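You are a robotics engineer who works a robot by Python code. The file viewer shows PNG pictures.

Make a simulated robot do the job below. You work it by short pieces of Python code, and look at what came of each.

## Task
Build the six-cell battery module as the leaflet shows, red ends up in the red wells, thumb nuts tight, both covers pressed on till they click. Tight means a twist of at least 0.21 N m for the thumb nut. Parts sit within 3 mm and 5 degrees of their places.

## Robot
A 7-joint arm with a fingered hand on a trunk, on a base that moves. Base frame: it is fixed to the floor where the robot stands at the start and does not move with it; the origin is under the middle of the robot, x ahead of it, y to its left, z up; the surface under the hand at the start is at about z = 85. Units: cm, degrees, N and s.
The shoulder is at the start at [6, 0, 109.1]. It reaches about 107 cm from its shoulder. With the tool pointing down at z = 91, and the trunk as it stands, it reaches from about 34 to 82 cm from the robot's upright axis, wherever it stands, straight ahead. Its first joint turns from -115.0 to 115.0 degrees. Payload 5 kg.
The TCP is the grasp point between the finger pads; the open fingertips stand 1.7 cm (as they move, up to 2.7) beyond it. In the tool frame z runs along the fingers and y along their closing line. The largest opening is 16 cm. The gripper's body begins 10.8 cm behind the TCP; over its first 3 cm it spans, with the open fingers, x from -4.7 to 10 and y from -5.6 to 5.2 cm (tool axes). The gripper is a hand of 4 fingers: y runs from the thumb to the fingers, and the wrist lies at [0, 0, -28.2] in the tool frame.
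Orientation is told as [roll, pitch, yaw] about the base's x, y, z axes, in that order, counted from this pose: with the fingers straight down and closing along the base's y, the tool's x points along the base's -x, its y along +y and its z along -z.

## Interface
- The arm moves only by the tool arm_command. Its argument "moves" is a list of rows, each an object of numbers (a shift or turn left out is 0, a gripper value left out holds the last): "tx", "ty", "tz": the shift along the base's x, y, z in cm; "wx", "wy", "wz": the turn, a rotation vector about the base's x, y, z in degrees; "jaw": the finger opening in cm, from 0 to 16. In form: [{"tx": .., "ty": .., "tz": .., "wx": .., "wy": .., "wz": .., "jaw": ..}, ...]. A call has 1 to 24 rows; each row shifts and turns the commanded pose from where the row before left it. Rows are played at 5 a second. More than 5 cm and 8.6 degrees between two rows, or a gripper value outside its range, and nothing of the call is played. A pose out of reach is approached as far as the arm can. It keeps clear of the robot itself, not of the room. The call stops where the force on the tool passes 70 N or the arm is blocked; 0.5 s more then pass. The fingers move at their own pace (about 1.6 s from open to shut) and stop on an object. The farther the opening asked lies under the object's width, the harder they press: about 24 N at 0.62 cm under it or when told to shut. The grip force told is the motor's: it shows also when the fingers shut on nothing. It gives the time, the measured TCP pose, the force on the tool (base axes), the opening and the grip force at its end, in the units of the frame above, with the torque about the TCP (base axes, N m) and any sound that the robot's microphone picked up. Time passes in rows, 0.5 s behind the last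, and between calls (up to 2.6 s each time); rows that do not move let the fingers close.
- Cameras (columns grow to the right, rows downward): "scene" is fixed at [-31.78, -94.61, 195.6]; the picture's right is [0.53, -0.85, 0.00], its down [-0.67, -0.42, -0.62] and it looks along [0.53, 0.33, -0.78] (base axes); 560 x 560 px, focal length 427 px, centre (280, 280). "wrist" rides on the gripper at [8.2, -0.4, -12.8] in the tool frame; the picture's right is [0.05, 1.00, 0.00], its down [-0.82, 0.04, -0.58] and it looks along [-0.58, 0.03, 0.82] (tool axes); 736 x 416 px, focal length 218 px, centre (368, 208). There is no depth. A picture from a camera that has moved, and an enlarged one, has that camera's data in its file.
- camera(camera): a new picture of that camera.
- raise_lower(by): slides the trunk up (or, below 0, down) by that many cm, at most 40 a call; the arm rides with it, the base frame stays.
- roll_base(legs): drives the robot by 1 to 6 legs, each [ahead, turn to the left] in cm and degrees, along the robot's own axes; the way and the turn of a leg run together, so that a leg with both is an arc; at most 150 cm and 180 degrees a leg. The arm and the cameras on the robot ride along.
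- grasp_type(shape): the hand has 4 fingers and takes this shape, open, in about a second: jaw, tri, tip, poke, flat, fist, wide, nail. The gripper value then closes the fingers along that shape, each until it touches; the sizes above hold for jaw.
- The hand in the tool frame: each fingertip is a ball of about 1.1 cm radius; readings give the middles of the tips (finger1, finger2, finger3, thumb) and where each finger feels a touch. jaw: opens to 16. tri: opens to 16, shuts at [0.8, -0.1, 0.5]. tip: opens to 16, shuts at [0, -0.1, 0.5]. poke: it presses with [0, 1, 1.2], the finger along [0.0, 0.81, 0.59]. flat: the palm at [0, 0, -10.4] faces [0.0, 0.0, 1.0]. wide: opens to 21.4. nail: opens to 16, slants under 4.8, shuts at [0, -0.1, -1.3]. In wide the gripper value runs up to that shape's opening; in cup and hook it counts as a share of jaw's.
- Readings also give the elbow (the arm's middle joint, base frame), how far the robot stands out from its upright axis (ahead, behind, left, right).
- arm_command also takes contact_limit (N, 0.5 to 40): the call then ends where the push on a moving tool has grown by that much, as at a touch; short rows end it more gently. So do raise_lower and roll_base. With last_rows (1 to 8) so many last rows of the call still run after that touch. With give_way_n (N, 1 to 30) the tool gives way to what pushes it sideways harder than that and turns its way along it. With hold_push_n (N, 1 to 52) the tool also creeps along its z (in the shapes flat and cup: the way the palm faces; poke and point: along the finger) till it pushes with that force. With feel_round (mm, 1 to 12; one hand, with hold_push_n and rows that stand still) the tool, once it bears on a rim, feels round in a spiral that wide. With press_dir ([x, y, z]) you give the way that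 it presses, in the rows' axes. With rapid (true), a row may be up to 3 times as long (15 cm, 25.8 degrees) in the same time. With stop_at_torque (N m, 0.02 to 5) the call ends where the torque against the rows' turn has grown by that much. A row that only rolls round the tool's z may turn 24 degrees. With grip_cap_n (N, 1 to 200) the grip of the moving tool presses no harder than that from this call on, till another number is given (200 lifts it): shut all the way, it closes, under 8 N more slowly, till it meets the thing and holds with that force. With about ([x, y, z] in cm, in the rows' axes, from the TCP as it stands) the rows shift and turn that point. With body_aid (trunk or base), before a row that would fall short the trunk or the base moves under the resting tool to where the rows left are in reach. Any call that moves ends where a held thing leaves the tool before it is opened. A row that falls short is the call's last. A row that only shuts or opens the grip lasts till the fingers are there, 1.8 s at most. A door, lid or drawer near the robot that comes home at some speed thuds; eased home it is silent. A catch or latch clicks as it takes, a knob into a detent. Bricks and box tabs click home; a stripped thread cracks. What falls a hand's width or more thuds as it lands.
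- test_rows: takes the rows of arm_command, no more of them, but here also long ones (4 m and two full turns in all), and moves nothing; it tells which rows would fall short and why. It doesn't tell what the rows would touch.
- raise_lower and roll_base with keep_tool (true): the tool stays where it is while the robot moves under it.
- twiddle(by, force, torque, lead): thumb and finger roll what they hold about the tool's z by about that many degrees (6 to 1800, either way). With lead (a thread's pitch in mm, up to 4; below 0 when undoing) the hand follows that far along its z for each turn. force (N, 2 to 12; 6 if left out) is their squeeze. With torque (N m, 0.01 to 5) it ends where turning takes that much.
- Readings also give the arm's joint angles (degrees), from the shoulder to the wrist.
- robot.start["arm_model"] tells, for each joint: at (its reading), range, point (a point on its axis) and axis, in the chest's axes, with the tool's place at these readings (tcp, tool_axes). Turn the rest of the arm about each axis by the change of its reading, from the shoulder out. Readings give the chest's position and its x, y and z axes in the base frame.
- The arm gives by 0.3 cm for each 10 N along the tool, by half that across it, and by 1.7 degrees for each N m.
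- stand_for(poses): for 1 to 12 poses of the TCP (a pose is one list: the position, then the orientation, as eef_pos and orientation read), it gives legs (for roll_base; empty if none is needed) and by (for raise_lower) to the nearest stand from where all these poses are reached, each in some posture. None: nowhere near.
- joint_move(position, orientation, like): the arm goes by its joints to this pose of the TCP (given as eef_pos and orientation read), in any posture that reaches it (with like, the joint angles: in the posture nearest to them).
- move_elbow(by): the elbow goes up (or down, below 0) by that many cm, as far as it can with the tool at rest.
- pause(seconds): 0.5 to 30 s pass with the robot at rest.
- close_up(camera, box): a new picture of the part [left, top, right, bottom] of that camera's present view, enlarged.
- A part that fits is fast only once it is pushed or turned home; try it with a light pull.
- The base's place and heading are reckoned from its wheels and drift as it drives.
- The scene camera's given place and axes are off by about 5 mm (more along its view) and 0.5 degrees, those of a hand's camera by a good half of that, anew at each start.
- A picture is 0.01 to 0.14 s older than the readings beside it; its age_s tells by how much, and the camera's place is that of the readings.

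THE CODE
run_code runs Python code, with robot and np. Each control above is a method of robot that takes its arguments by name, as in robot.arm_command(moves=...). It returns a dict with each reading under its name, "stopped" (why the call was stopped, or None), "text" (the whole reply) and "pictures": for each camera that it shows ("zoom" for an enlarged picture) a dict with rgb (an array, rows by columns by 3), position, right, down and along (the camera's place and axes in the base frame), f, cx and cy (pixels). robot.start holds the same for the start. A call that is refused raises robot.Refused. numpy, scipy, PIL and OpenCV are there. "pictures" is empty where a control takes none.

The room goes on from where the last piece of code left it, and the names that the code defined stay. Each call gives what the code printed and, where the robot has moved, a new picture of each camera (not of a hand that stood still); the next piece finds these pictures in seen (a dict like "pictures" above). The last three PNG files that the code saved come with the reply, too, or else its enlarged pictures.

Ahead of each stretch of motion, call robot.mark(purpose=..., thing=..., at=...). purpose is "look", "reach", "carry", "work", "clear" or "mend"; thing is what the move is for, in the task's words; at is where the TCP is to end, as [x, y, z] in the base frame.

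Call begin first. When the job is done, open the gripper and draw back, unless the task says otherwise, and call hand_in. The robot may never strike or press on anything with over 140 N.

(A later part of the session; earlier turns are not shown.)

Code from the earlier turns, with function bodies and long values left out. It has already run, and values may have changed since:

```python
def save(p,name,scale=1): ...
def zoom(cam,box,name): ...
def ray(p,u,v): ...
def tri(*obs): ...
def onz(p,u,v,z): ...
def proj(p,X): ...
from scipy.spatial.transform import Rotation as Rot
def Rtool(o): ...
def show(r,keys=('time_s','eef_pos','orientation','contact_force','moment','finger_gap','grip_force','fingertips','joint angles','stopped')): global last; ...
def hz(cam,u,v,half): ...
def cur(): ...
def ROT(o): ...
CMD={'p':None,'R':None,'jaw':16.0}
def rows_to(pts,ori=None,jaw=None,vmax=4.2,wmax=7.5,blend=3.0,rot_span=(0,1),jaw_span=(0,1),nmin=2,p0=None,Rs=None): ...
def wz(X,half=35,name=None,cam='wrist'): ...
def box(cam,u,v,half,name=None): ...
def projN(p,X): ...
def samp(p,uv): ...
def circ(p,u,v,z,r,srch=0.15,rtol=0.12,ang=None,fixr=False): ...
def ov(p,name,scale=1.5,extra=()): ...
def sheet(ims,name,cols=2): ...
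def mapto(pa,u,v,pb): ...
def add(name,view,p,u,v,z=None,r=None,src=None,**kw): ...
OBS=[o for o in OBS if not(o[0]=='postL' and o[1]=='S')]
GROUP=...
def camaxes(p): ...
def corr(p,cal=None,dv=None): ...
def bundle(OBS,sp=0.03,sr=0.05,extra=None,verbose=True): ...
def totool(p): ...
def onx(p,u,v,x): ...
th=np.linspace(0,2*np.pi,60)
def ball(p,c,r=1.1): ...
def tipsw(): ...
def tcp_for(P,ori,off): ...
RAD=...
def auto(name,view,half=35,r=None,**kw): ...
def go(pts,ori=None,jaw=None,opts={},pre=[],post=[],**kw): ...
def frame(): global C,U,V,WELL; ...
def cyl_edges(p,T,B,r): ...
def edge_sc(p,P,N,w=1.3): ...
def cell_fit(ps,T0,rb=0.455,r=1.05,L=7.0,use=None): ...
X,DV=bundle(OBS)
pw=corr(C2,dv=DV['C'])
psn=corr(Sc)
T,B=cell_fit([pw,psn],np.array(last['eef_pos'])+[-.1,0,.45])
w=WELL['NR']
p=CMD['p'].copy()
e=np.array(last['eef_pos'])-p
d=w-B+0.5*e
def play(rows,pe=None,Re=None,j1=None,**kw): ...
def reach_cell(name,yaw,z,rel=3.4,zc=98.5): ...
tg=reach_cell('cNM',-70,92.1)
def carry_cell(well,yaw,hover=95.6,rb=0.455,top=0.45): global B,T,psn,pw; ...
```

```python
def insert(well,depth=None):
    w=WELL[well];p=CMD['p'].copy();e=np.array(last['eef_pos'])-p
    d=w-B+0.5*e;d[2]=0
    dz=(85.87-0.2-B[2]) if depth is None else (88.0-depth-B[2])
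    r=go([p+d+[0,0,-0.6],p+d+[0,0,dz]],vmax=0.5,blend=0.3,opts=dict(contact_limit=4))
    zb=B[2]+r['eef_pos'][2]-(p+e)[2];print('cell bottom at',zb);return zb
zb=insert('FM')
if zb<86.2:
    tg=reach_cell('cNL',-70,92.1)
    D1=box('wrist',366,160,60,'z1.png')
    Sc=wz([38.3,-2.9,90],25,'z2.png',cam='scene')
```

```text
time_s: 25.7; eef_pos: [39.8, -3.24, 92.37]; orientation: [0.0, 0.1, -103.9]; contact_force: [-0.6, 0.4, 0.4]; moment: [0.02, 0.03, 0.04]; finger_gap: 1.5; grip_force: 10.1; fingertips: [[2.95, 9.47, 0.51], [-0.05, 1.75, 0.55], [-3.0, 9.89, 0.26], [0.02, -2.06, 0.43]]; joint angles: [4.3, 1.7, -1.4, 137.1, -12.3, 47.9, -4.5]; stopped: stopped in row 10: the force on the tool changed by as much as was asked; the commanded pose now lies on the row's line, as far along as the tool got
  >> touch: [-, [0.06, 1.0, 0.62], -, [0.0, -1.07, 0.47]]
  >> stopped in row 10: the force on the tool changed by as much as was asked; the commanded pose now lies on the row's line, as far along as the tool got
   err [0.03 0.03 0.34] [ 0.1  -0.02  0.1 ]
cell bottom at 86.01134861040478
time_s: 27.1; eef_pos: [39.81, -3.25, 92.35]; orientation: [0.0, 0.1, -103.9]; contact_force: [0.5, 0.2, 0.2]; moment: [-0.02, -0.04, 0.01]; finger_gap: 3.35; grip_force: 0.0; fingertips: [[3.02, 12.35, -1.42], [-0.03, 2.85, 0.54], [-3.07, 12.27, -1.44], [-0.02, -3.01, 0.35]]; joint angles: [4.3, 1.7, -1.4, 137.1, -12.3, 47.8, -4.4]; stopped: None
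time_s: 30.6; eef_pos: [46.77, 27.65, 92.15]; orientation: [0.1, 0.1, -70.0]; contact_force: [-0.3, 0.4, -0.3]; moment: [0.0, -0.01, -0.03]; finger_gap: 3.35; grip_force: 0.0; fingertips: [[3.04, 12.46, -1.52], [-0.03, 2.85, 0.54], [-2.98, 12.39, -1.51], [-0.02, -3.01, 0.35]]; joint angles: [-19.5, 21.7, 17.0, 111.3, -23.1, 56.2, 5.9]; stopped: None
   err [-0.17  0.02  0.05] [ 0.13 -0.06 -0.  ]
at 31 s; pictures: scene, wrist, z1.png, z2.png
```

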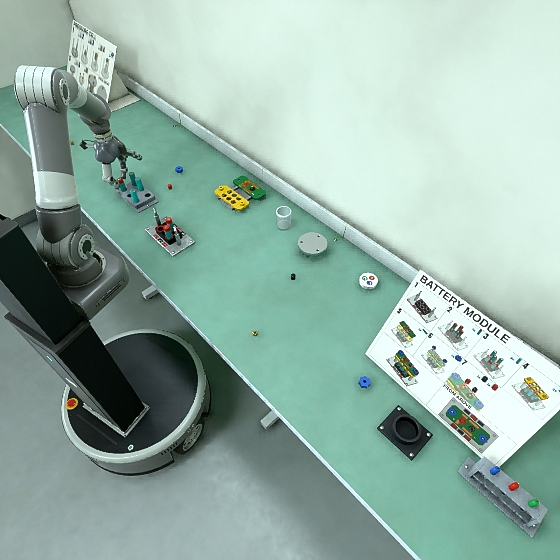

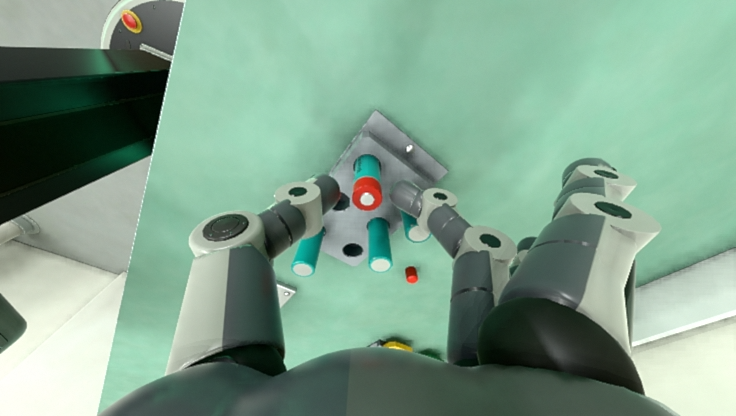

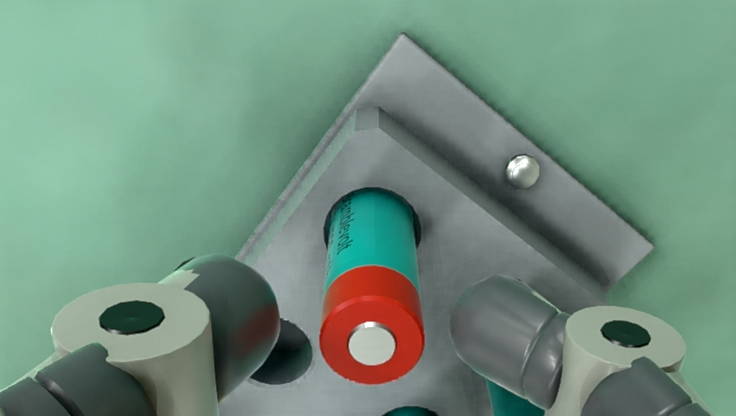

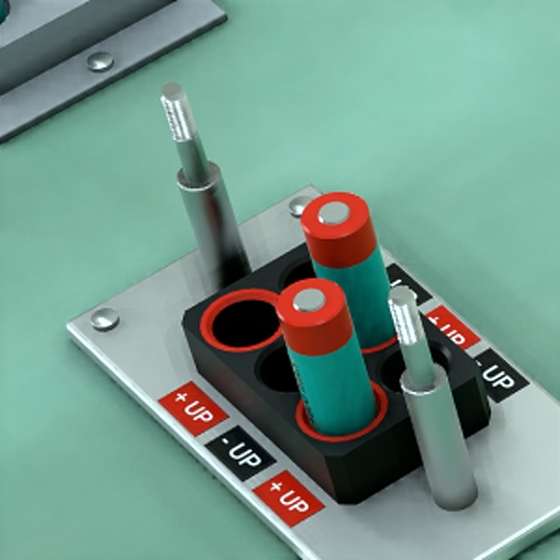

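```python
carry_cell('NL',-97)
```

```text
time_s: 32.1; eef_pos: [46.8, 27.65, 92.12]; orientation: [0.1, 0.2, -70.0]; contact_force: [0.8, 0.1, -0.2]; moment: [0.05, 0.02, 0.0]; finger_gap: 1.65; grip_force: 10.1; fingertips: [[2.96, 11.32, -0.55], [0.01, 1.93, 0.59], [-3.0, 11.25, -0.6], [0.05, -2.01, 0.44]]; joint angles: [-19.5, 21.7, 17.0, 111.4, -23.1, 56.1, 5.9]; stopped: None
  >> touch: [-, [-0.05, 0.97, 0.64], -, [-0.06, -1.01, 0.42]]
time_s: 35.6; eef_pos: [37.7, -0.01, 95.66]; orientation: [-0.1, -0.1, -96.8]; contact_force: [0.0, 0.5, -0.6]; moment: [-0.04, 0.01, -0.01]; finger_gap: 1.67; grip_force: 10.0; fingertips: [[3.03, 9.43, 0.43], [0.01, 1.93, 0.59], [-3.03, 9.92, 0.29], [0.05, -2.01, 0.44]]; joint angles: [-0.4, -5.0, -0.5, 138.4, -14.4, 54.5, -7.7]; stopped: None
  >> touch: [-, [0.02, 1.17, 0.67], -, [0.08, -1.0, 0.44]]
   err [-0.19 -0.    0.06] [-0.09  0.11  0.2 ]
cell top [37.75 -0.09 96.08] bottom [37.58 -0.12 89.08] score 43.38719177246094
well [37.68  0.02 88.  ] offset [-0.1  -0.14  1.08]
at 36 s; pictures: scene, wrist, z1.png
```

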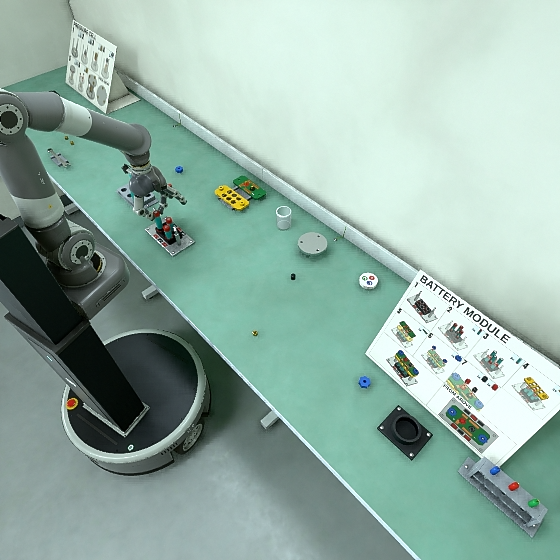

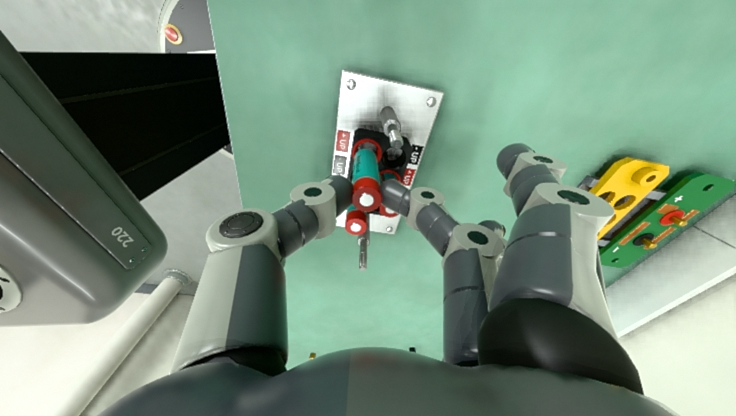

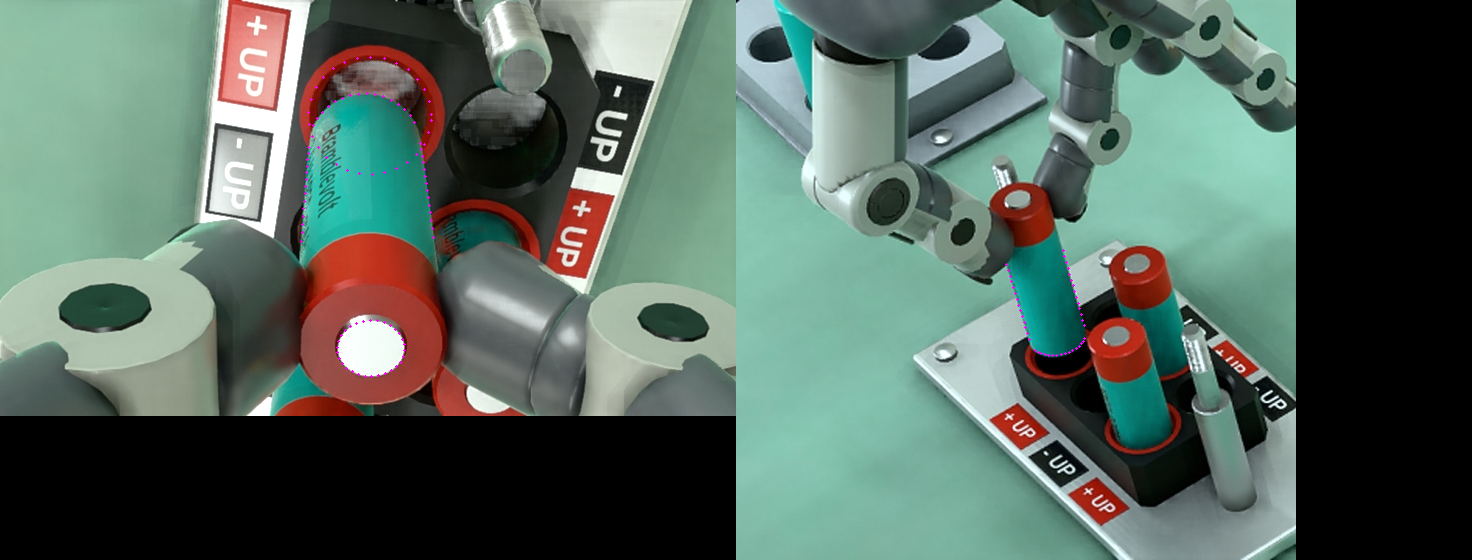

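```python
zb=insert('NL')
if zb<86.2:
    tg=reach_cell('cNR',-105,92.35,rel=3.2)
    D1=box('wrist',366,160,60,'z1.png')
    Sc=wz([38.3,-2.9,90],25,'z2.png',cam='scene')
```

```text
time_s: 38.1; eef_pos: [37.72, 0.1, 92.49]; orientation: [0.0, -0.1, -96.8]; contact_force: [-0.5, -0.2, 1.9]; moment: [0.0, -0.01, -0.05]; finger_gap: 1.68; grip_force: 10.3; fingertips: [[3.03, 9.43, 0.43], [0.01, 1.93, 0.59], [-3.03, 9.92, 0.29], [0.05, -2.01, 0.44]]; joint angles: [-0.5, -1.1, -0.4, 140.3, -12.3, 47.6, -5.5]; stopped: stopped in row 10: the force on the tool changed by as much as was asked; the commanded pose now lies on the row's line, as far along as the tool got
  >> touch: [-, [0.08, 1.09, 0.63], -, [0.02, -1.02, 0.38]]
  >> stopped in row 10: the force on the tool changed by as much as was asked; the commanded pose now lies on the row's line, as far along as the tool got
   err [-0.17 -0.03  0.3 ] [-0.1   0.01  0.2 ]
cell bottom at 85.9140433791423
time_s: 39.5; eef_pos: [37.72, 0.1, 92.47]; orientation: [0.0, -0.1, -96.8]; contact_force: [-0.2, -0.3, 0.2]; moment: [0.01, 0.02, 0.01]; finger_gap: 3.12; grip_force: 0.0; fingertips: [[2.93, 12.3, -1.31], [-0.02, 2.61, 0.55], [-3.0, 12.26, -1.29], [-0.01, -2.92, 0.46]]; joint angles: [-0.5, -1.1, -0.4, 140.3, -12.3, 47.5, -5.5]; stopped: None
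time_s: 42.1; eef_pos: [44.62, 18.52, 92.37]; orientation: [0.1, 0.1, -104.8]; contact_force: [0.1, 0.1, 0.7]; moment: [-0.01, 0.02, 0.03]; finger_gap: 3.29; grip_force: 0.1; fingertips: [[2.93, 12.2, -1.16], [-0.01, 2.76, 0.6], [-2.99, 12.47, -1.52], [-0.05, -3.05, 0.38]]; joint angles: [-13.5, 13.1, 13.3, 123.0, -17.8, 51.5, 30.7]; stopped: None
   err [-0.02 -0.1   0.02] [ 0.07 -0.12  0.2 ]
at 42 s; pictures: scene, wrist, z1.png, z2.png
```

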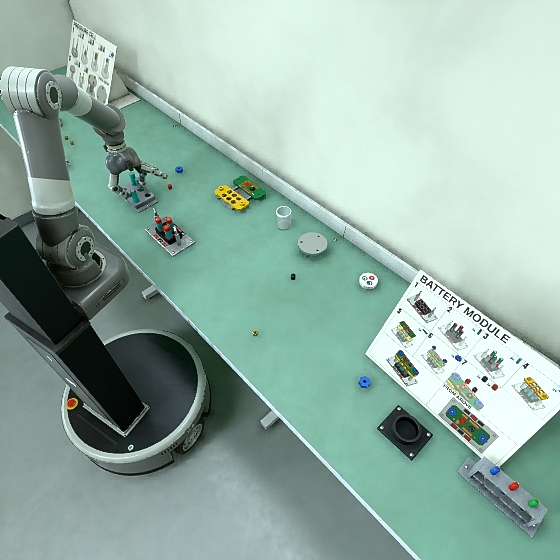

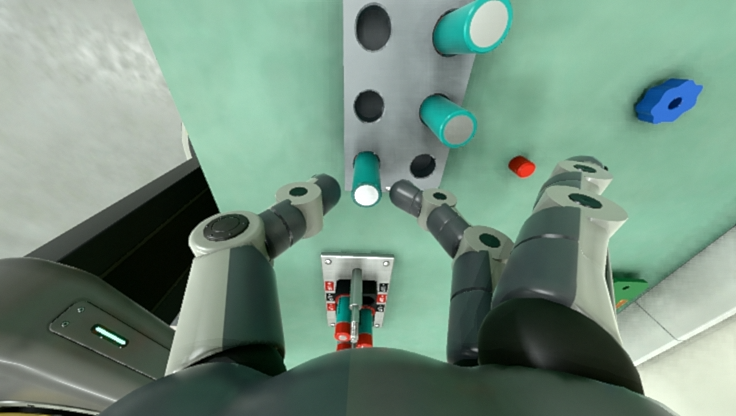

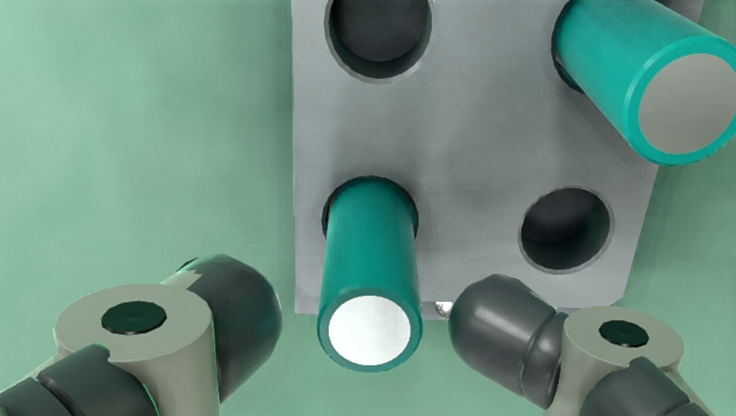

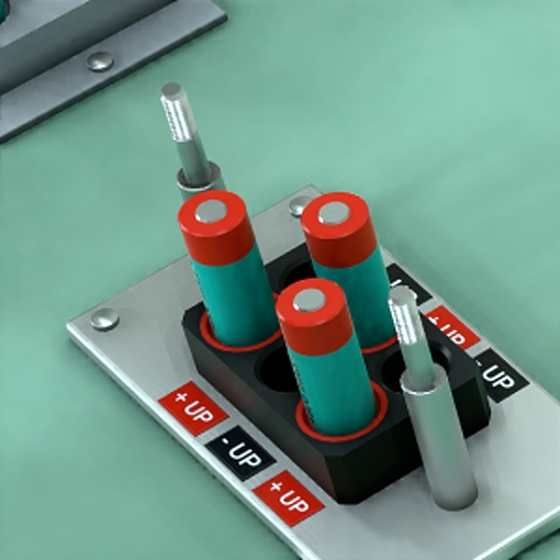

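```python
def carry_cell2(well,yaw,hover=100.4):
    global T,B,pw,psn
    r=play([dict(jaw=0)],grip_cap_n=10)
    assert 1.2<r['finger_gap']<2.3
    w=WELL[well];tg=tcp_for([w[0],w[1],hover],yaw,[0,-0.15,0]);p=CMD['p'].copy()
    robot.mark(purpose='carry',thing='red-down cell',at=[float(tg[0]),float(tg[1]),94.2])
    r=go([[p[0],p[1],103.6],[tg[0],tg[1],103.6],tg],ori=yaw,blend=[6,3],vmax=3.6,rot_span=(.2,.9))
    pw=corr(box('wrist',366,172,42));psn=corr(wz([w[0],w[1],94],30,cam='scene'))
    T,B=cell_fit([pw],np.array([w[0],w[1],hover+0.15])+np.array(last['eef_pos'])-tg,rb=0.805,L=6.9)
    print('well',w,'offset',B-w)
    ex=[projN(pw,w+1.2*np.stack([np.cos(th),np.sin(th),0*th],-1))]
    e,_=cyl_edges(psn,T,B,1.05)
    sheet([ov(pw,None,1,ex),ov(psn,None,1,[projN(psn,P) for P,N in e])],'z1.png')
X['redc_']=X['redc'].copy()
ims=[ov(auto(n,'D',srch=.25),None,1) for n in ('cNR','cFM','nutL')]
carry_cell2('FR',-149)
```

```text
cNR@D d=(-0.3,2.3) -> [-0.01 -0.03  0.  ] r=0.798 s=13.7
cFM@D d=(-5.2,6.2) -> [-0.05 -0.05  0.  ] r=0.798 s=9.3
nutL@D d=(-14.3,4.8) -> [-0.14 -0.03  0.  ] r=0.428 s=11.2
time_s: 43.6; eef_pos: [44.62, 18.51, 92.36]; orientation: [0.1, 0.2, -104.8]; contact_force: [-0.4, 0.7, 0.0]; moment: [0.01, -0.03, -0.01]; finger_gap: 1.57; grip_force: 9.9; fingertips: [[2.96, 11.21, -0.44], [0.03, 1.85, 0.58], [-3.02, 11.43, -0.59], [0.03, -1.99, 0.38]]; joint angles: [-13.5, 13.0, 13.3, 123.1, -17.7, 51.4, 30.7]; stopped: None
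  >> touch: [-, [0.22, 1.1, 0.6], -, [0.24, -0.98, 0.33]]
time_s: 46.7; eef_pos: [38.92, -6.1, 100.26]; orientation: [-0.1, 0.1, -148.8]; contact_force: [0.6, -0.1, -0.4]; moment: [0.01, 0.0, 0.01]; finger_gap: 1.56; grip_force: 10.3; fingertips: [[3.08, 9.48, 0.49], [0.03, 1.85, 0.58], [-3.0, 9.45, 0.52], [0.03, -1.99, 0.38]]; joint angles: [5.2, -7.1, -4.9, 132.4, -18.0, 64.0, 31.9]; stopped: None
  >> touch: [-, [0.16, 1.17, 0.61], -, [0.25, -1.05, 0.4]]
   err [-0.09 -0.09 -0.14] [ 0.14 -0.03  0.2 ]
cell top [ 39.29  -6.03 100.5 ] bottom [39.19 -5.94 93.6 ] score 41.59267807006836
well [38.93 -5.89 88.  ] offset [ 0.26 -0.05  5.59]
at 47 s; pictures: scene, wrist, z1.png
```

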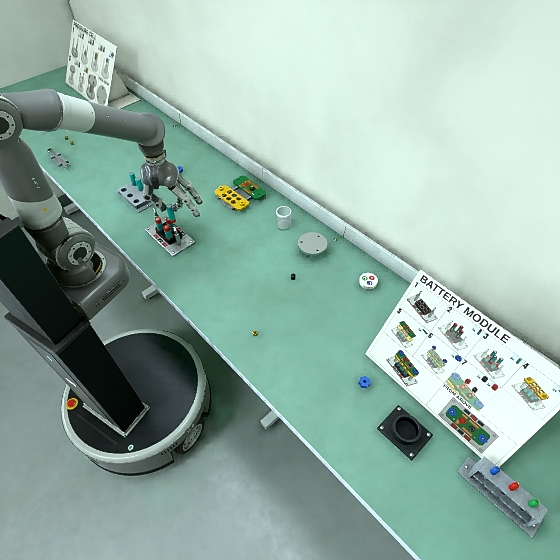

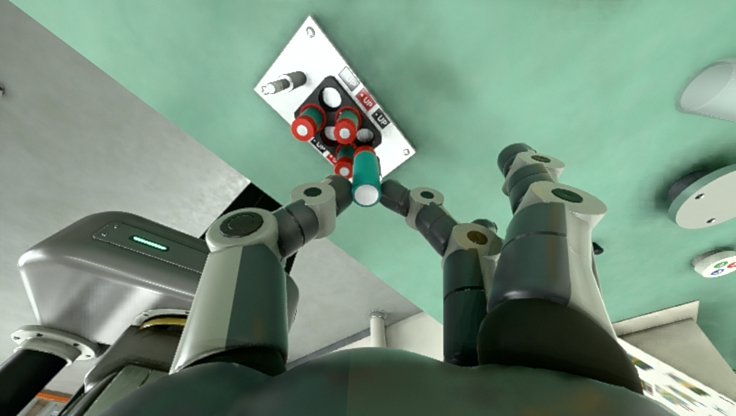

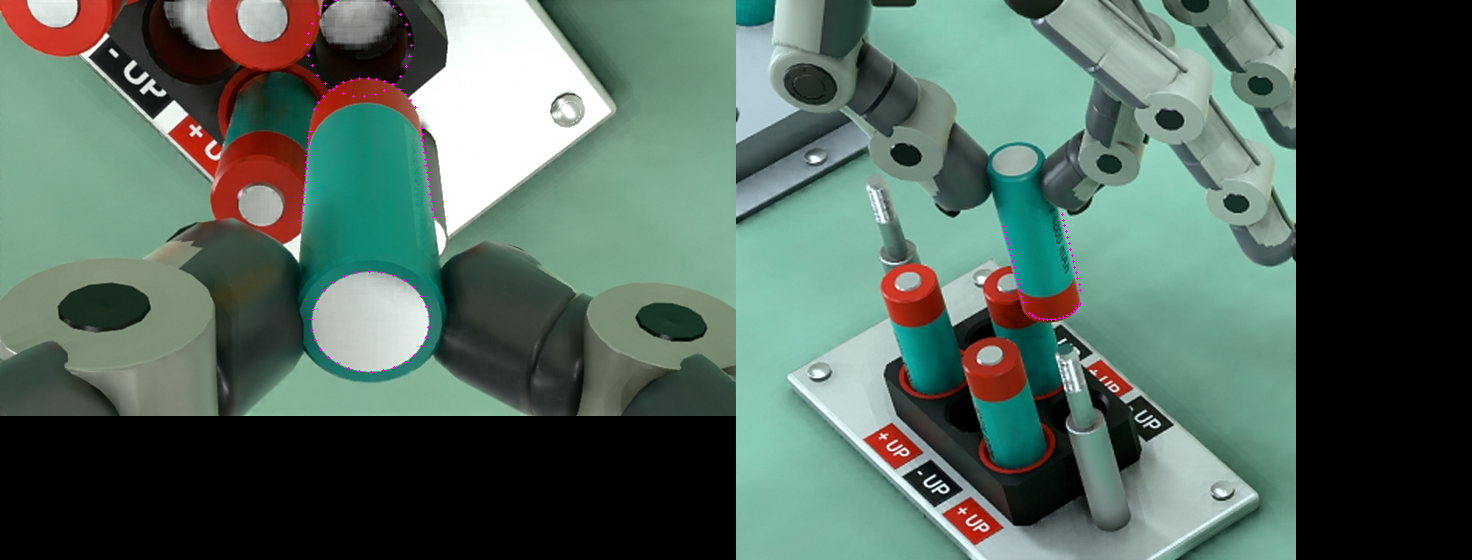

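```python
ims=[ov(auto(n,'E',srch=.25,rtol=.15),None,1) for n in ('postL',)]
for k in ('NL','FM','NR'):
    X['t'+k]=WELL[k]+[0,0,4.87];RAD['t'+k]=.455;GROUP['t'+k]='t'
    ims.append(ov(auto('t'+k,'E',srch=.25),None,1))
    s=corr(Sc);uv,rr,sc_=circ(s,*proj(s,X['t'+k]),92.87,.47,rtol=.15);OBS.append(('t'+k,'S',Sc,*uv))
for k in ('dB','dG','dR'):
    RAD[k]=.965
ims.append(ov(auto('dG','E',srch=.4,rtol=.05),None,1))
X,DV=bundle(OBS);frame();print(WELL)
pw=corr(box('wrist',366,172,42),dv=DV['E']);psn=corr(wz(B+[0,0,3],22,cam='scene'))
T,B=cell_fit([pw,psn],T,rb=0.805,L=6.9);print(B-WELL['FR'])
sheet([ov(pw,None,1),ov(psn,None,1)]+ims,'z1.png')
```

```text
postL@E d=(3.7,-5.0) -> [ 0.08 -0.02  0.  ] r=0.300 s=13.5
tNL@E d=(3.0,-4.5) -> [ 0.09 -0.01  0.  ] r=0.454 s=14.4
tFM@E d=(4.6,-4.3) -> [ 0.1  -0.03  0.  ] r=0.453 s=12.0
tNR@E d=(3.4,-3.4) -> [ 0.09 -0.02  0.  ] r=0.455 s=10.8
dG@E d=(3.3,-3.8) -> [0.1  0.17 0.  ] r=0.953 s=15.4
cost 26.3811903928552 wrist [-0.02  0.07  0.09 -0.02  0.26 -0.18] sd [0.03 0.16 0.23 0.06 0.05 0.06]
scene [ 0.22 -0.28  0.37  0.09 -0.51  0.14] sd [0.18 0.23 0.29 0.07 0.06 0.06]
A [-0.03 -0.03 -0.02 -0.03  0.06  0.06]
B [ 0.01 -0.01 -0.    0.01 -0.02 -0.01]
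C [ 0.02  0.01 -0.03  0.02  0.    0.02]
D [ 0.02  0.04  0.05  0.   -0.05  0.01]
E [-0.02 -0.01  0.   -0.02  0.02 -0.03]
W0 [-0.   -0.    0.01 -0.    0.   -0.03]
cFL [51.6  26.27 92.49] sd [0.04 0.04 0.28] [('W0', 0.2), ('S', 0.3), ('A', 0.4), ('B', 0.2)]
cFM [50.45 21.82 92.49] sd [0.03 0.03 0.28] [('W0', 0.2), ('S', 0.3), ('A', 0.2), ('B', 0.2), ('D', 0.2)]
cFR [49.29 17.35 92.48] sd [0.03 0.03 0.28] [('W0', 0.4), ('S', 0.8), ('A', 0.2), ('B', 0.3)]
cNL [46.74 27.53 92.47] sd [0.04 0.05 0.28] [('W0', 0.2), ('S', 0.3)]
cNM [45.6  23.08 92.47] sd [0.03 0.03 0.28] [('W0', 0.4), ('S', 0.6), ('A', 0.1), ('B', 0.1)]
cNR [44.45 18.62 92.49] sd [0.03 0.03 0.28] [('W0', 0.1), ('S', 0.1), ('A', 0.2), ('B', 0.2), ('D', 0.2)]
dB [ 54.94 -73.23  87.2 ] sd [0.09 0.1  0.29] [('W0', 0.0), ('S', 0.0)]
dG [ 55.88 -71.09  87.21] sd [0.09 0.09 0.29] [('W0', 0.1), ('S', 0.1), ('E', 0.1)]
dR [ 57.26 -72.98  87.21] sd [0.09 0.1  0.29] [('W0', 0.1), ('S', 0.1)]
gL [76.   -6.92 86.81] sd [0.06 0.05 0.29] [('W0', 0.2), ('S', 0.2), ('A', 0.1)]
gR [ 72.67 -18.88  86.81] sd [0.06 0.05 0.29] [('W0', 0.2), ('S', 0.2), ('A', 0.0)]
nutL [68.81 18.49 86.73] sd [0.05 0.04 0.29] [('A', 0.2), ('S', 0.3), ('B', 0.1), ('D', 0.1)]
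postL [39.87  3.08 94.63] sd [0.03 0.03 0.28] [('W0', 0.4), ('S', 1.6), ('C', 0.0), ('E', 0.1)]
postR [36.74 -8.99 94.64] sd [0.03 0.03 0.28] [('W0', 1.0), ('S', 0.6), ('C', 0.4)]
redc [58.73 14.78 86.69] sd [0.04 0.04 0.29] [('A', 0.0), ('W0', 0.0)]
scrNL [36.62  5.77 85.97] sd [0.03 0.04 0.29] [('A', 0.4), ('W0', 1.4), ('S', 1.6)]
tFM [39.62 -3.32 92.81] sd [0.03 0.03 0.28] [('E', 0.0), ('S', 0.1)]
tNL [37.68  0.   92.81] sd [0.03 0.03 0.28] [('E', 0.0), ('S', 0.0)]
tNR [36.31 -5.24 92.81] sd [0.03 0.03 0.28] [('E', 0.0), ('S', 0.1)]
wFM [39.63 -3.31 87.96] sd [0.03 0.03 0.29] [('W0', 0.6), ('S', 0.8), ('C', 0.3)]
wNL [37.68  0.   87.97] sd [0.03 0.03 0.29] [('W0', 1.0), ('S', 0.8), ('C', 0.1)]
wNR [36.32 -5.26 87.97] sd [0.04 0.04 0.29] [('W0', 0.4), ('S', 0.4)]
yL [67.06 -4.59 88.07] sd [0.05 0.04 0.29] [('W0', 0.2), ('S', 0.1), ('A', 0.1)]
yR [ 64.14 -16.66  88.07] sd [0.05 0.04 0.29] [('W0', 0.2), ('S', 0.2), ('A', 0.0)]
{'NL': array([37.68, -0.01, 87.97]), 'NM': array([37.01, -2.63, 87.97]), 'NR': array([36.33, -5.24, 87.97]), 'FL': array([40.3 , -0.69, 87.97]), 'FM': array([39.62, -3.31, 87.97]), 'FR': array([38.94, -5.92, 87.97])}
cell top [ 39.19  -6.05 100.43] bottom [39.1  -5.96 93.53] score 37.54621505737305
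[ 0.16 -0.04  5.56]
at 47 s; pictures: none, as the robot has not moved
```

```python
def insert2(well,depth=0.62):
    w=WELL[well];p=CMD['p'].copy();e=np.array(last['eef_pos'])-p
    d=w-B+0.4*e;d[2]=0
    dz=w[2]-depth-B[2]+0.7*e[2]
    rows,pe,Re,_=rows_to([p+d+[0,0,-1.0],p+d+[0,0,dz]],vmax=0.5,blend=0.5)
    r=play(rows,contact_limit=3.5);print('err',np.array(r['eef_pos'])-pe)
    zb=B[2]+r['eef_pos'][2]-(p+e)[2];print('cell bottom at',zb)
    a=corr(box('wrist',366,172,42));b=corr(wz([w[0],w[1],91],22,cam='scene'))
    sheet([ov(a,None,1),ov(b,None,1)],'z1.png');return zb
zb=insert2('FR')
```

```text
time_s: 50.1; eef_pos: [38.88, -5.99, 94.7]; orientation: [-0.1, 0.1, -148.7]; contact_force: [-0.6, -0.2, 1.3]; moment: [0.04, 0.0, -0.01]; finger_gap: 1.63; grip_force: 10.1; fingertips: [[3.08, 9.48, 0.49], [0.03, 1.85, 0.58], [-3.0, 9.45, 0.52], [0.03, -1.99, 0.38]]; joint angles: [5.3, -1.8, -5.1, 136.9, -13.9, 52.2, 34.7]; stopped: stopped in row 15: the force on the tool changed by as much as was asked; the commanded pose now lies on the row's line, as far along as the tool got
  >> touch: [-, [0.2, 1.14, 0.62], -, [0.1, -1.07, 0.67]]
  >> stopped in row 15: the force on the tool changed by as much as was asked; the commanded pose now lies on the row's line, as far along as the tool got
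err [0.07 0.02 0.58]
cell bottom at 87.9654777507563
at 50 s; pictures: scene, wrist, z1.png
```

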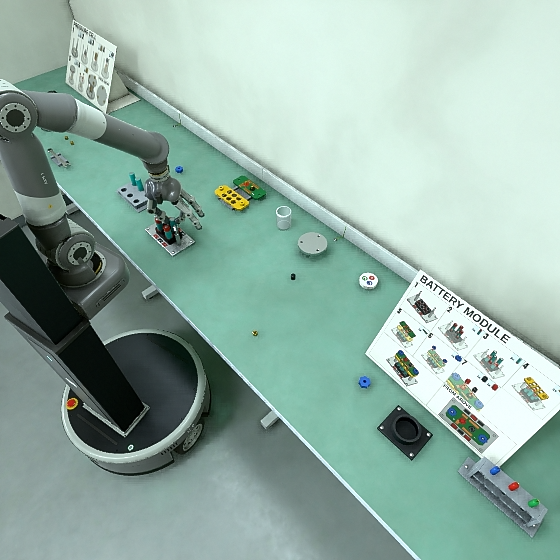

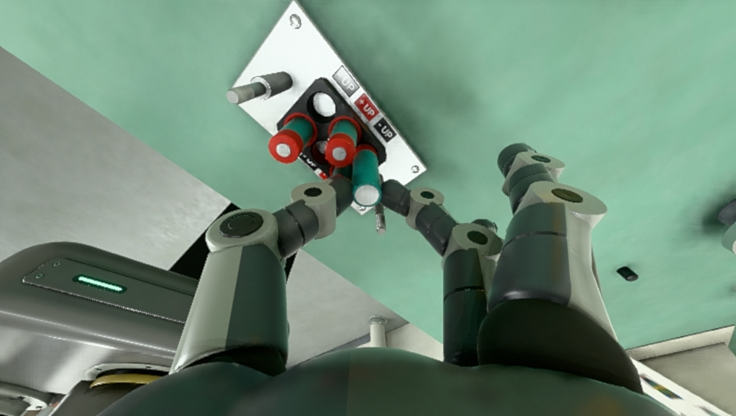

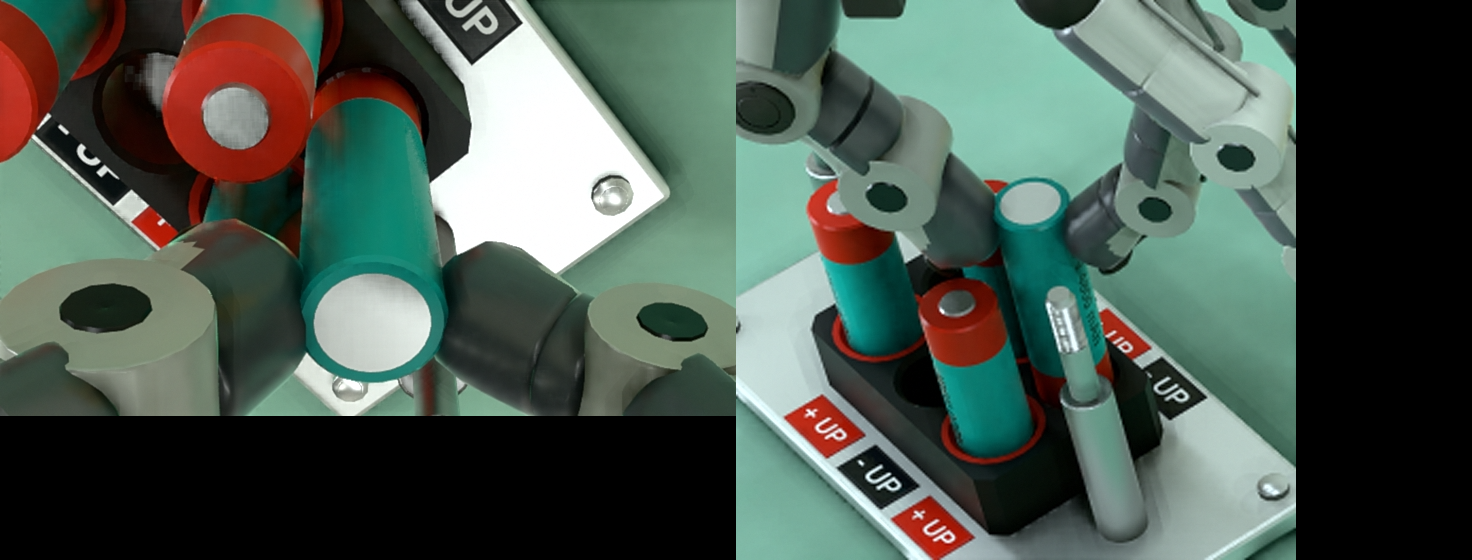

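```python
pw=corr(box('wrist',366,172,42));psn=corr(wz([38.9,-5.9,91.5],20,cam='scene'))
T,B=cell_fit([pw,psn],np.array([39.1,-5.95,94.87]),rb=0.805,L=6.9);print(B-WELL['FR'])
ring=lambda p,c,r:projN(p,np.array(c)+r*np.stack([np.cos(th),np.sin(th),0*th],-1))
a=corr(box('wrist',366,150,20));tw=tipsw();print(tw)
ov(a,'z1.png',1.5,[ring(a,WELL['FR'],1.2)])
ov(psn,'z2.png',2,[ring(psn,WELL['FR'],1.2),ball(psn,tw[3],1.1),ball(psn,tw[1],1.1)])
for k in ('NL','FM'):
    z=corr(box('wrist',*proj(corr(seen['wrist']),X['t'+k]),35));uv,rr,s=circ(z,*proj(z,X['t'+k]),92.81,.455,srch=.3);print(k,onz(z,*uv,92.81)-X['t'+k],rr)
uv,rr,s=circ(psn,*proj(psn,X['tNR']),92.81,.47,srch=.3);print('NR',onz(psn,*uv,92.81)-X['tNR'])
```

```text
cell top [38.99 -6.02 94.71] bottom [38.99 -5.81 87.81] score 33.61463165283203
[ 0.05  0.1  -0.16]
[[ 46.44 -12.49  94.2 ]
 [ 39.87  -7.55  94.12]
 [ 41.23 -15.62  94.16]
 [ 37.87  -4.27  94.32]]
NL [ 0.11  0.07 -0.  ] 0.45032406252086865
FM [ 0.09  0.1  -0.  ] 0.4497527602450846
NR [ 0.01 -0.02 -0.  ]
at 50 s; pictures: z1.png, z2.png
```

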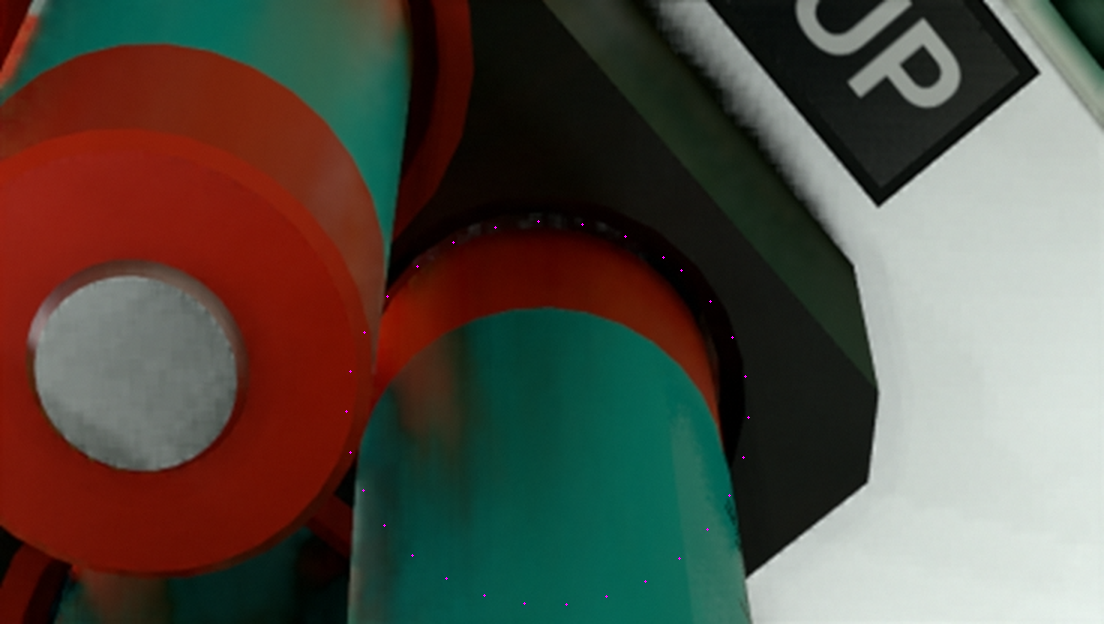

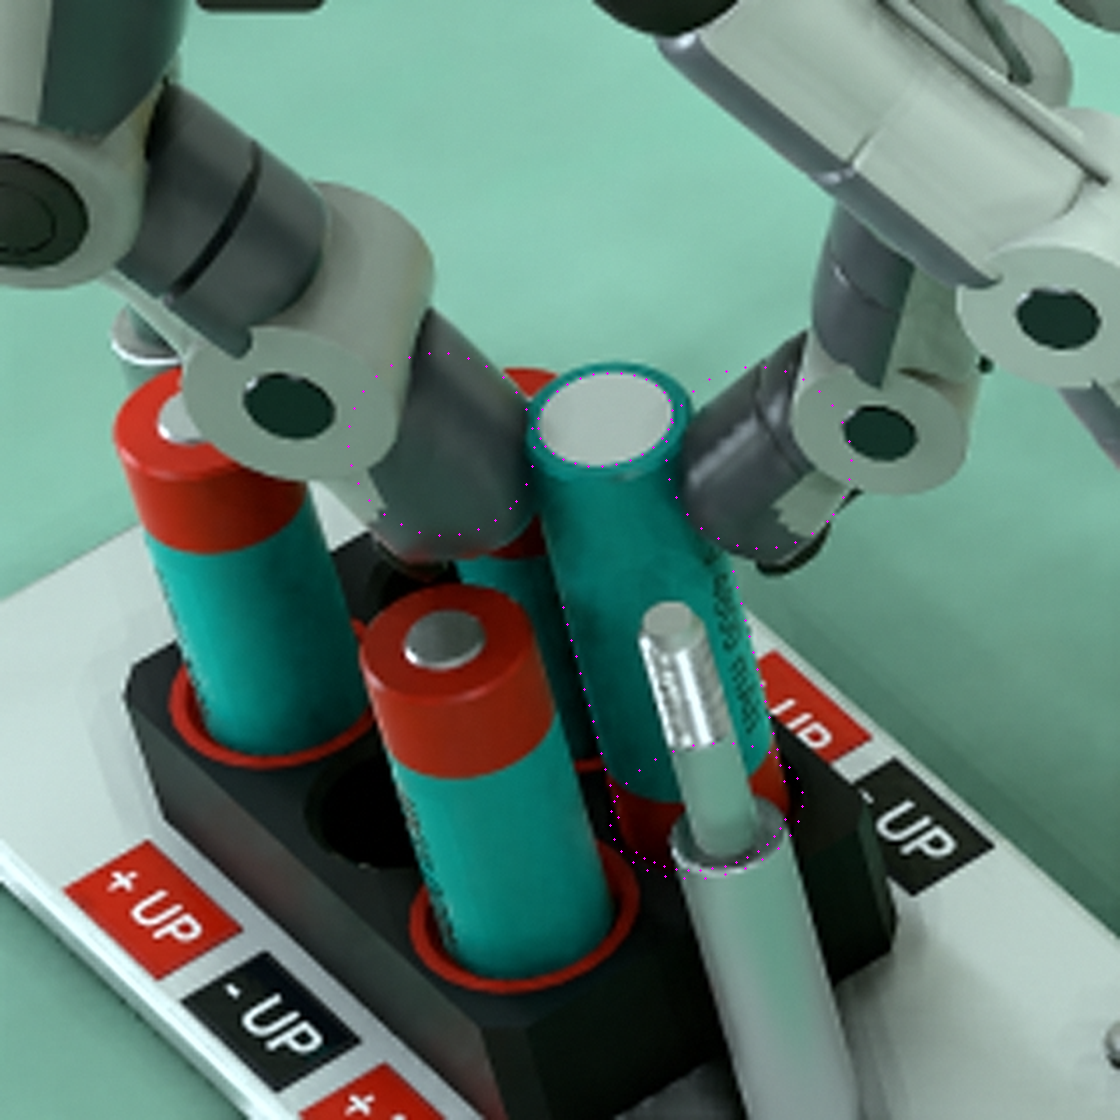

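```python
p=CMD['p'].copy();print(p)
r=go([p+[0.0,0.1,-0.1],p+[0.0,0.1,-0.55]],vmax=0.2,blend=0.05,opts=dict(contact_limit=5))
a=corr(box('wrist',366,172,42));b=corr(wz([38.9,-5.9,91.5],20,cam='scene'))
sheet([ov(a,None,1),ov(b,None,1)],'z1.png')
```

```text
[38.81 -6.01 94.7 ]
time_s: 51.7; eef_pos: [38.88, -5.94, 94.66]; orientation: [0.0, 0.1, -148.7]; contact_force: [1.3, -1.3, 1.5]; moment: [0.01, 0.03, -0.01]; finger_gap: 1.63; grip_force: 10.1; fingertips: [[3.08, 9.48, 0.49], [0.03, 1.85, 0.58], [-3.0, 9.45, 0.52], [0.03, -1.99, 0.38]]; joint angles: [5.2, -1.8, -5.0, 136.9, -14.0, 52.2, 35.0]; stopped: stopped in row 5: the force on the tool changed by as much as was asked; the commanded pose now lies on the row's line, as far along as the tool got
  >> touch: [-, [0.18, 1.04, 0.62], -, [0.05, -1.21, 0.52]]
  >> stopped in row 5: the force on the tool changed by as much as was asked; the commanded pose now lies on the row's line, as far along as the tool got
   err [ 0.07 -0.03  0.51] [ 0.05 -0.09  0.3 ]
at 52 s; pictures: scene, wrist, z1.png
```

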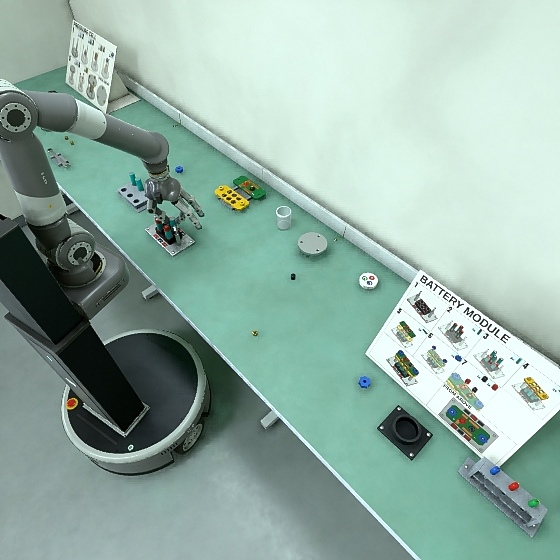

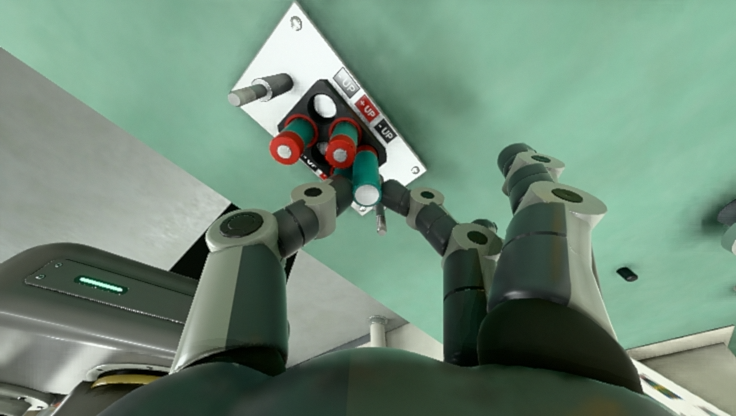

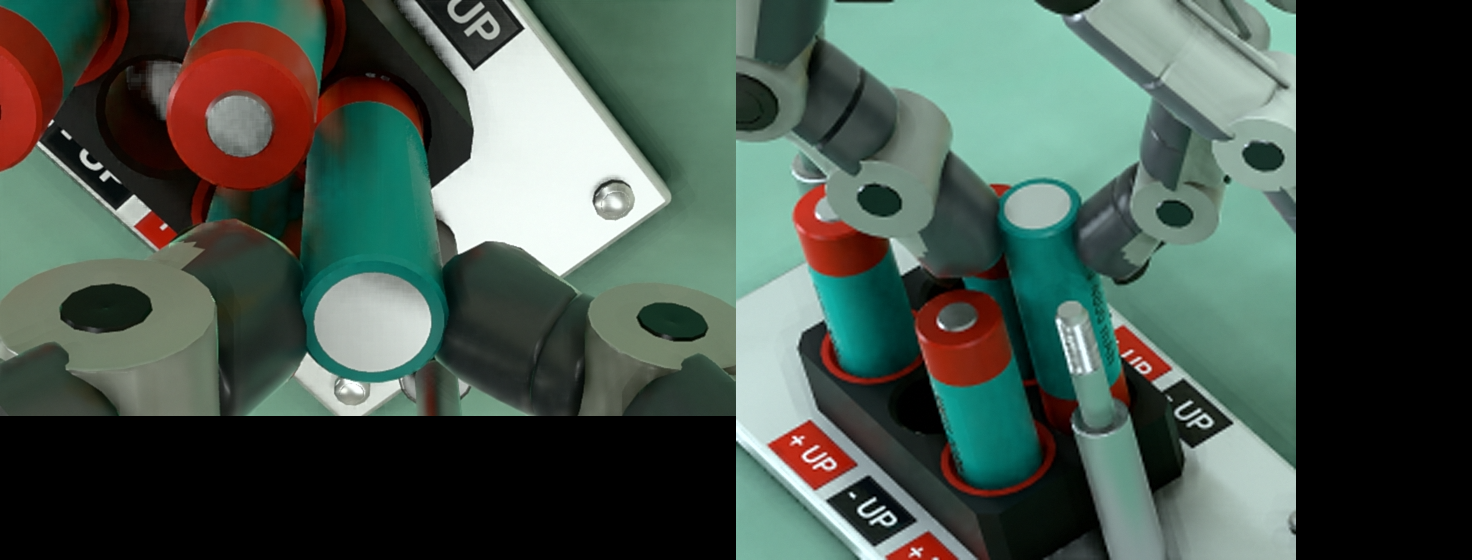

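```python
r=robot.pause(seconds=1);show(r);print(r['text'])
def local(names,half=35):
    """shift of the hand camera's place that best fits known features in the present view"""
    full=robot.camera(camera='wrist')['pictures']['wrist'];full['cam']='wrist';A=np.zeros((3,3));b=np.zeros(3)
    for n in names:
        z=corr(box('wrist',*proj(corr(full),X[n]),half));uv,rr,s=circ(z,*proj(z,X[n]),X[n][2],RAD[n],srch=.3,rtol=.08)
        o,d=ray(z,*uv);M=np.eye(3)-np.outer(d,d);A+=M;b+=M@(X[n]-o);print(n,onz(z,*uv,X[n][2])-X[n],round(rr,3),round(s,1))
    dv=np.linalg.solve(A+np.eye(3)*0.02,b);print('camera shift',dv);return np.r_[dv,0,0,0]
RAD['postL']=RAD['postR']=.305
dv=local(['tNL','tFM','postL'])
pw=corr(box('wrist',366,172,42),dv=dv);psn=corr(wz([38.9,-5.9,91.5],20,cam='scene'))
T,B=cell_fit([pw,psn],np.array([39.0,-5.95,94.75]),rb=0.805,L=6.9);print(B-WELL['FR'])
T1,B1_=cell_fit([pw],np.array([39.0,-5.95,94.75]),rb=0.805,L=6.9);print(B1_-WELL['FR'])
a=corr(box('wrist',366,150,20),dv=dv)
a['rgb']=(255*(a['rgb']/255.)**0.55)
ov(a,'z1.png',1.5,[ring(a,WELL['FR'],1.2)])
b=corr(wz([37.3,-4.6,93],10,cam='scene'));b['rgb']=(255*(b['rgb']/255.)**0.6);ov(b,'z2.png',1.2)
```

```text
time_s: 52.7; eef_pos: [38.88, -5.94, 94.67]; orientation: [0.0, 0.1, -148.7]; contact_force: [-0.3, -0.4, 0.2]; moment: [-0.02, 0.0, -0.01]; finger_gap: 1.63; grip_force: 9.9; fingertips: [[3.08, 9.48, 0.49], [0.03, 1.85, 0.58], [-3.0, 9.45, 0.52], [0.03, -1.99, 0.38]]; joint angles: [5.2, -1.8, -5.0, 136.9, -14.0, 52.2, 35.0]; stopped: None
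  >> touch: [-, [0.19, 1.06, 0.61], -, [0.0, -1.13, 0.65]]
time_s: 52.7
eef_pos: [38.88, -5.94, 94.67]
orientation: [0.0, 0.1, -148.7]
contact_force: [-0.3, -0.4, 0.2]
mean force: [0.06, -0.41, 0.93]
moment: [-0.02, 0.0, -0.01]
finger_gap: 1.63
grip_force: 9.9
shape: tip
fingertips: [[3.08, 9.48, 0.49], [0.03, 1.85, 0.58], [-3.0, 9.45, 0.52], [0.03, -1.99, 0.38]]
touch: [-, [0.19, 1.06, 0.61], -, [0.0, -1.13, 0.65]]
joint angles: [5.2, -1.8, -5.0, 136.9, -14.0, 52.2, 35.0]
elbow: [8.69, -0.52, 147.89]
trunk travel left (down, up): [-70.0, 29.0]
robot x, y, heading: [-0.05, 0.0, 0.0]
stands out: [48.2, 30.2, 34.5, 34.5]
chest position: [0.0, 0.0, 109.08]
chest axes: [[1.0, 0.0, 0.0], [0.0, 1.0, 0.0], [0.0, 0.0, 1.0]]
tNL [0.02 0.04 0.  ] 0.454 13.6
tFM [0.06 0.06 0.  ] 0.486 8.1
postL [0.02 0.05 0.  ] 0.299 9.3
camera shift [-0.03 -0.05  0.01]
cell top [38.99 -6.01 94.82] bottom [38.93 -5.87 87.92] score 32.499202728271484
[-0.01  0.05 -0.05]
cell top [39.01 -6.   94.85] bottom [38.94 -5.87 87.95] score 34.82814025878906
[ 0.    0.05 -0.01]
at 53 s; pictures: scene, wrist, z1.png, z2.png
```

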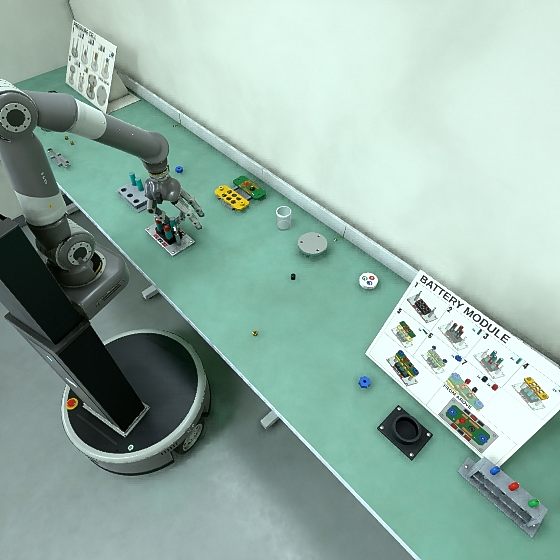

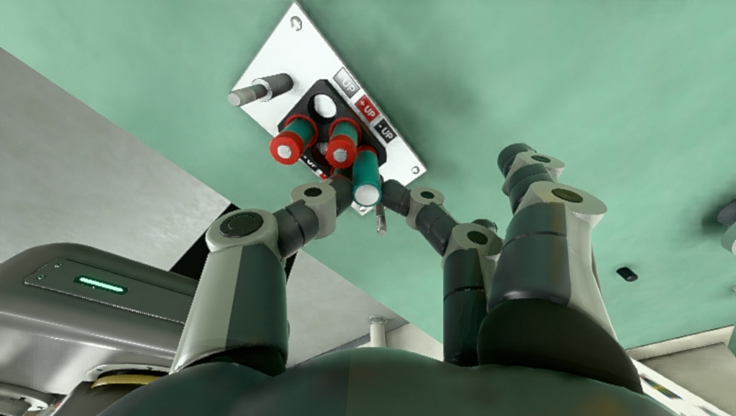

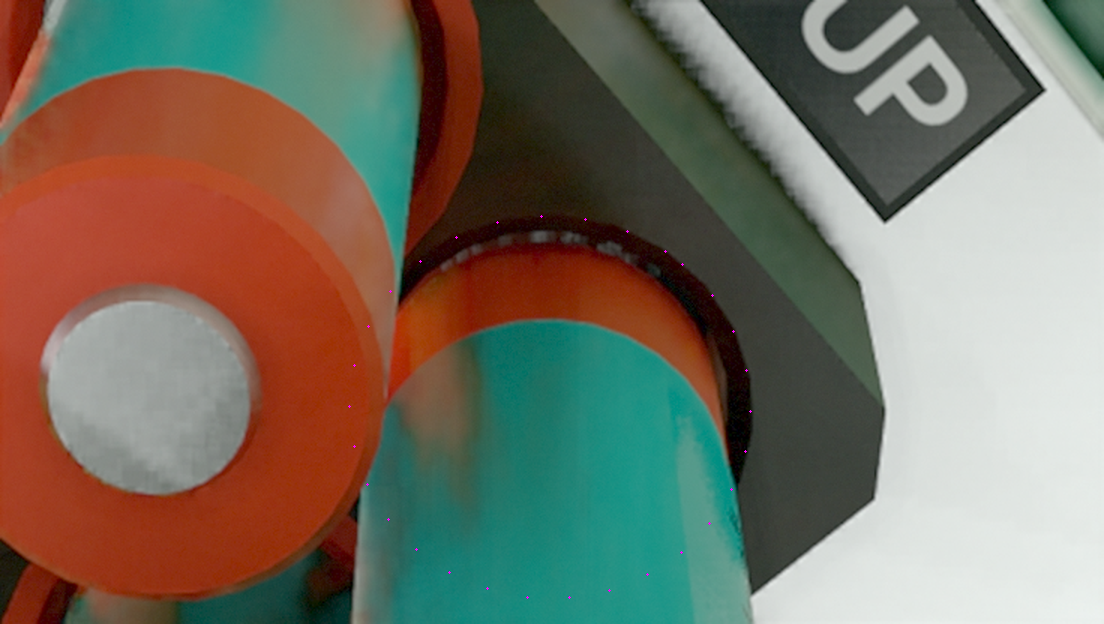

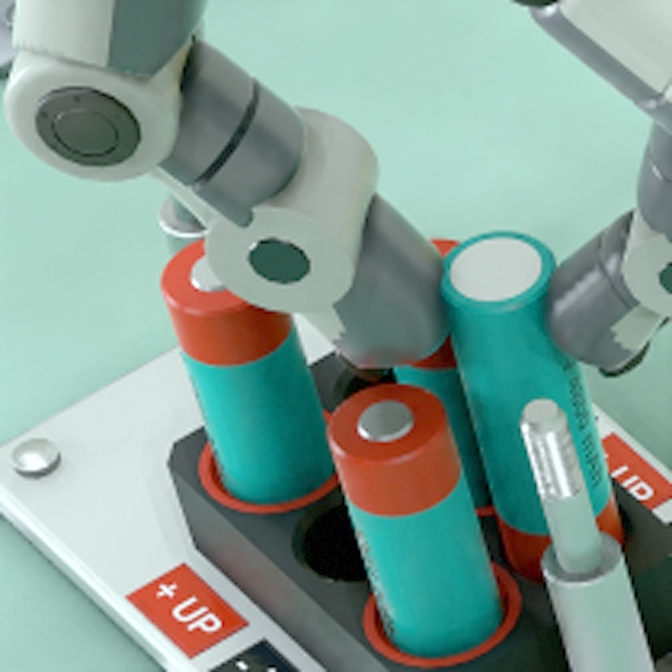

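```python
robot.mark(purpose='carry',thing='red-down cell',at=[38.9,-5.9,94.7])
r=play([dict(jaw=2.7)])
a=corr(box('wrist',366,172,42));b=corr(wz([38.3,-3.9,91.5],22,cam='scene'))
sheet([ov(a,None,1,[ring(a,WELL['FR']+[0,0,4.85],.8)]),ov(b,None,1,[ring(b,WELL['FR']+[0,0,4.85],.8)])],'z1.png')
```

```text
time_s: 54.0; eef_pos: [38.87, -5.93, 94.63]; orientation: [0.0, 0.1, -148.7]; contact_force: [0.3, -0.2, 0.3]; moment: [-0.04, 0.0, 0.03]; finger_gap: 2.66; grip_force: 0.0; fingertips: [[3.01, 10.5, -0.11], [-0.02, 2.41, 0.68], [-3.0, 10.52, 0.02], [0.06, -2.65, 0.43]]; joint angles: [5.2, -1.8, -5.0, 136.9, -13.9, 52.1, 35.0]; stopped: None
at 54 s; pictures: scene, wrist, z1.png
```

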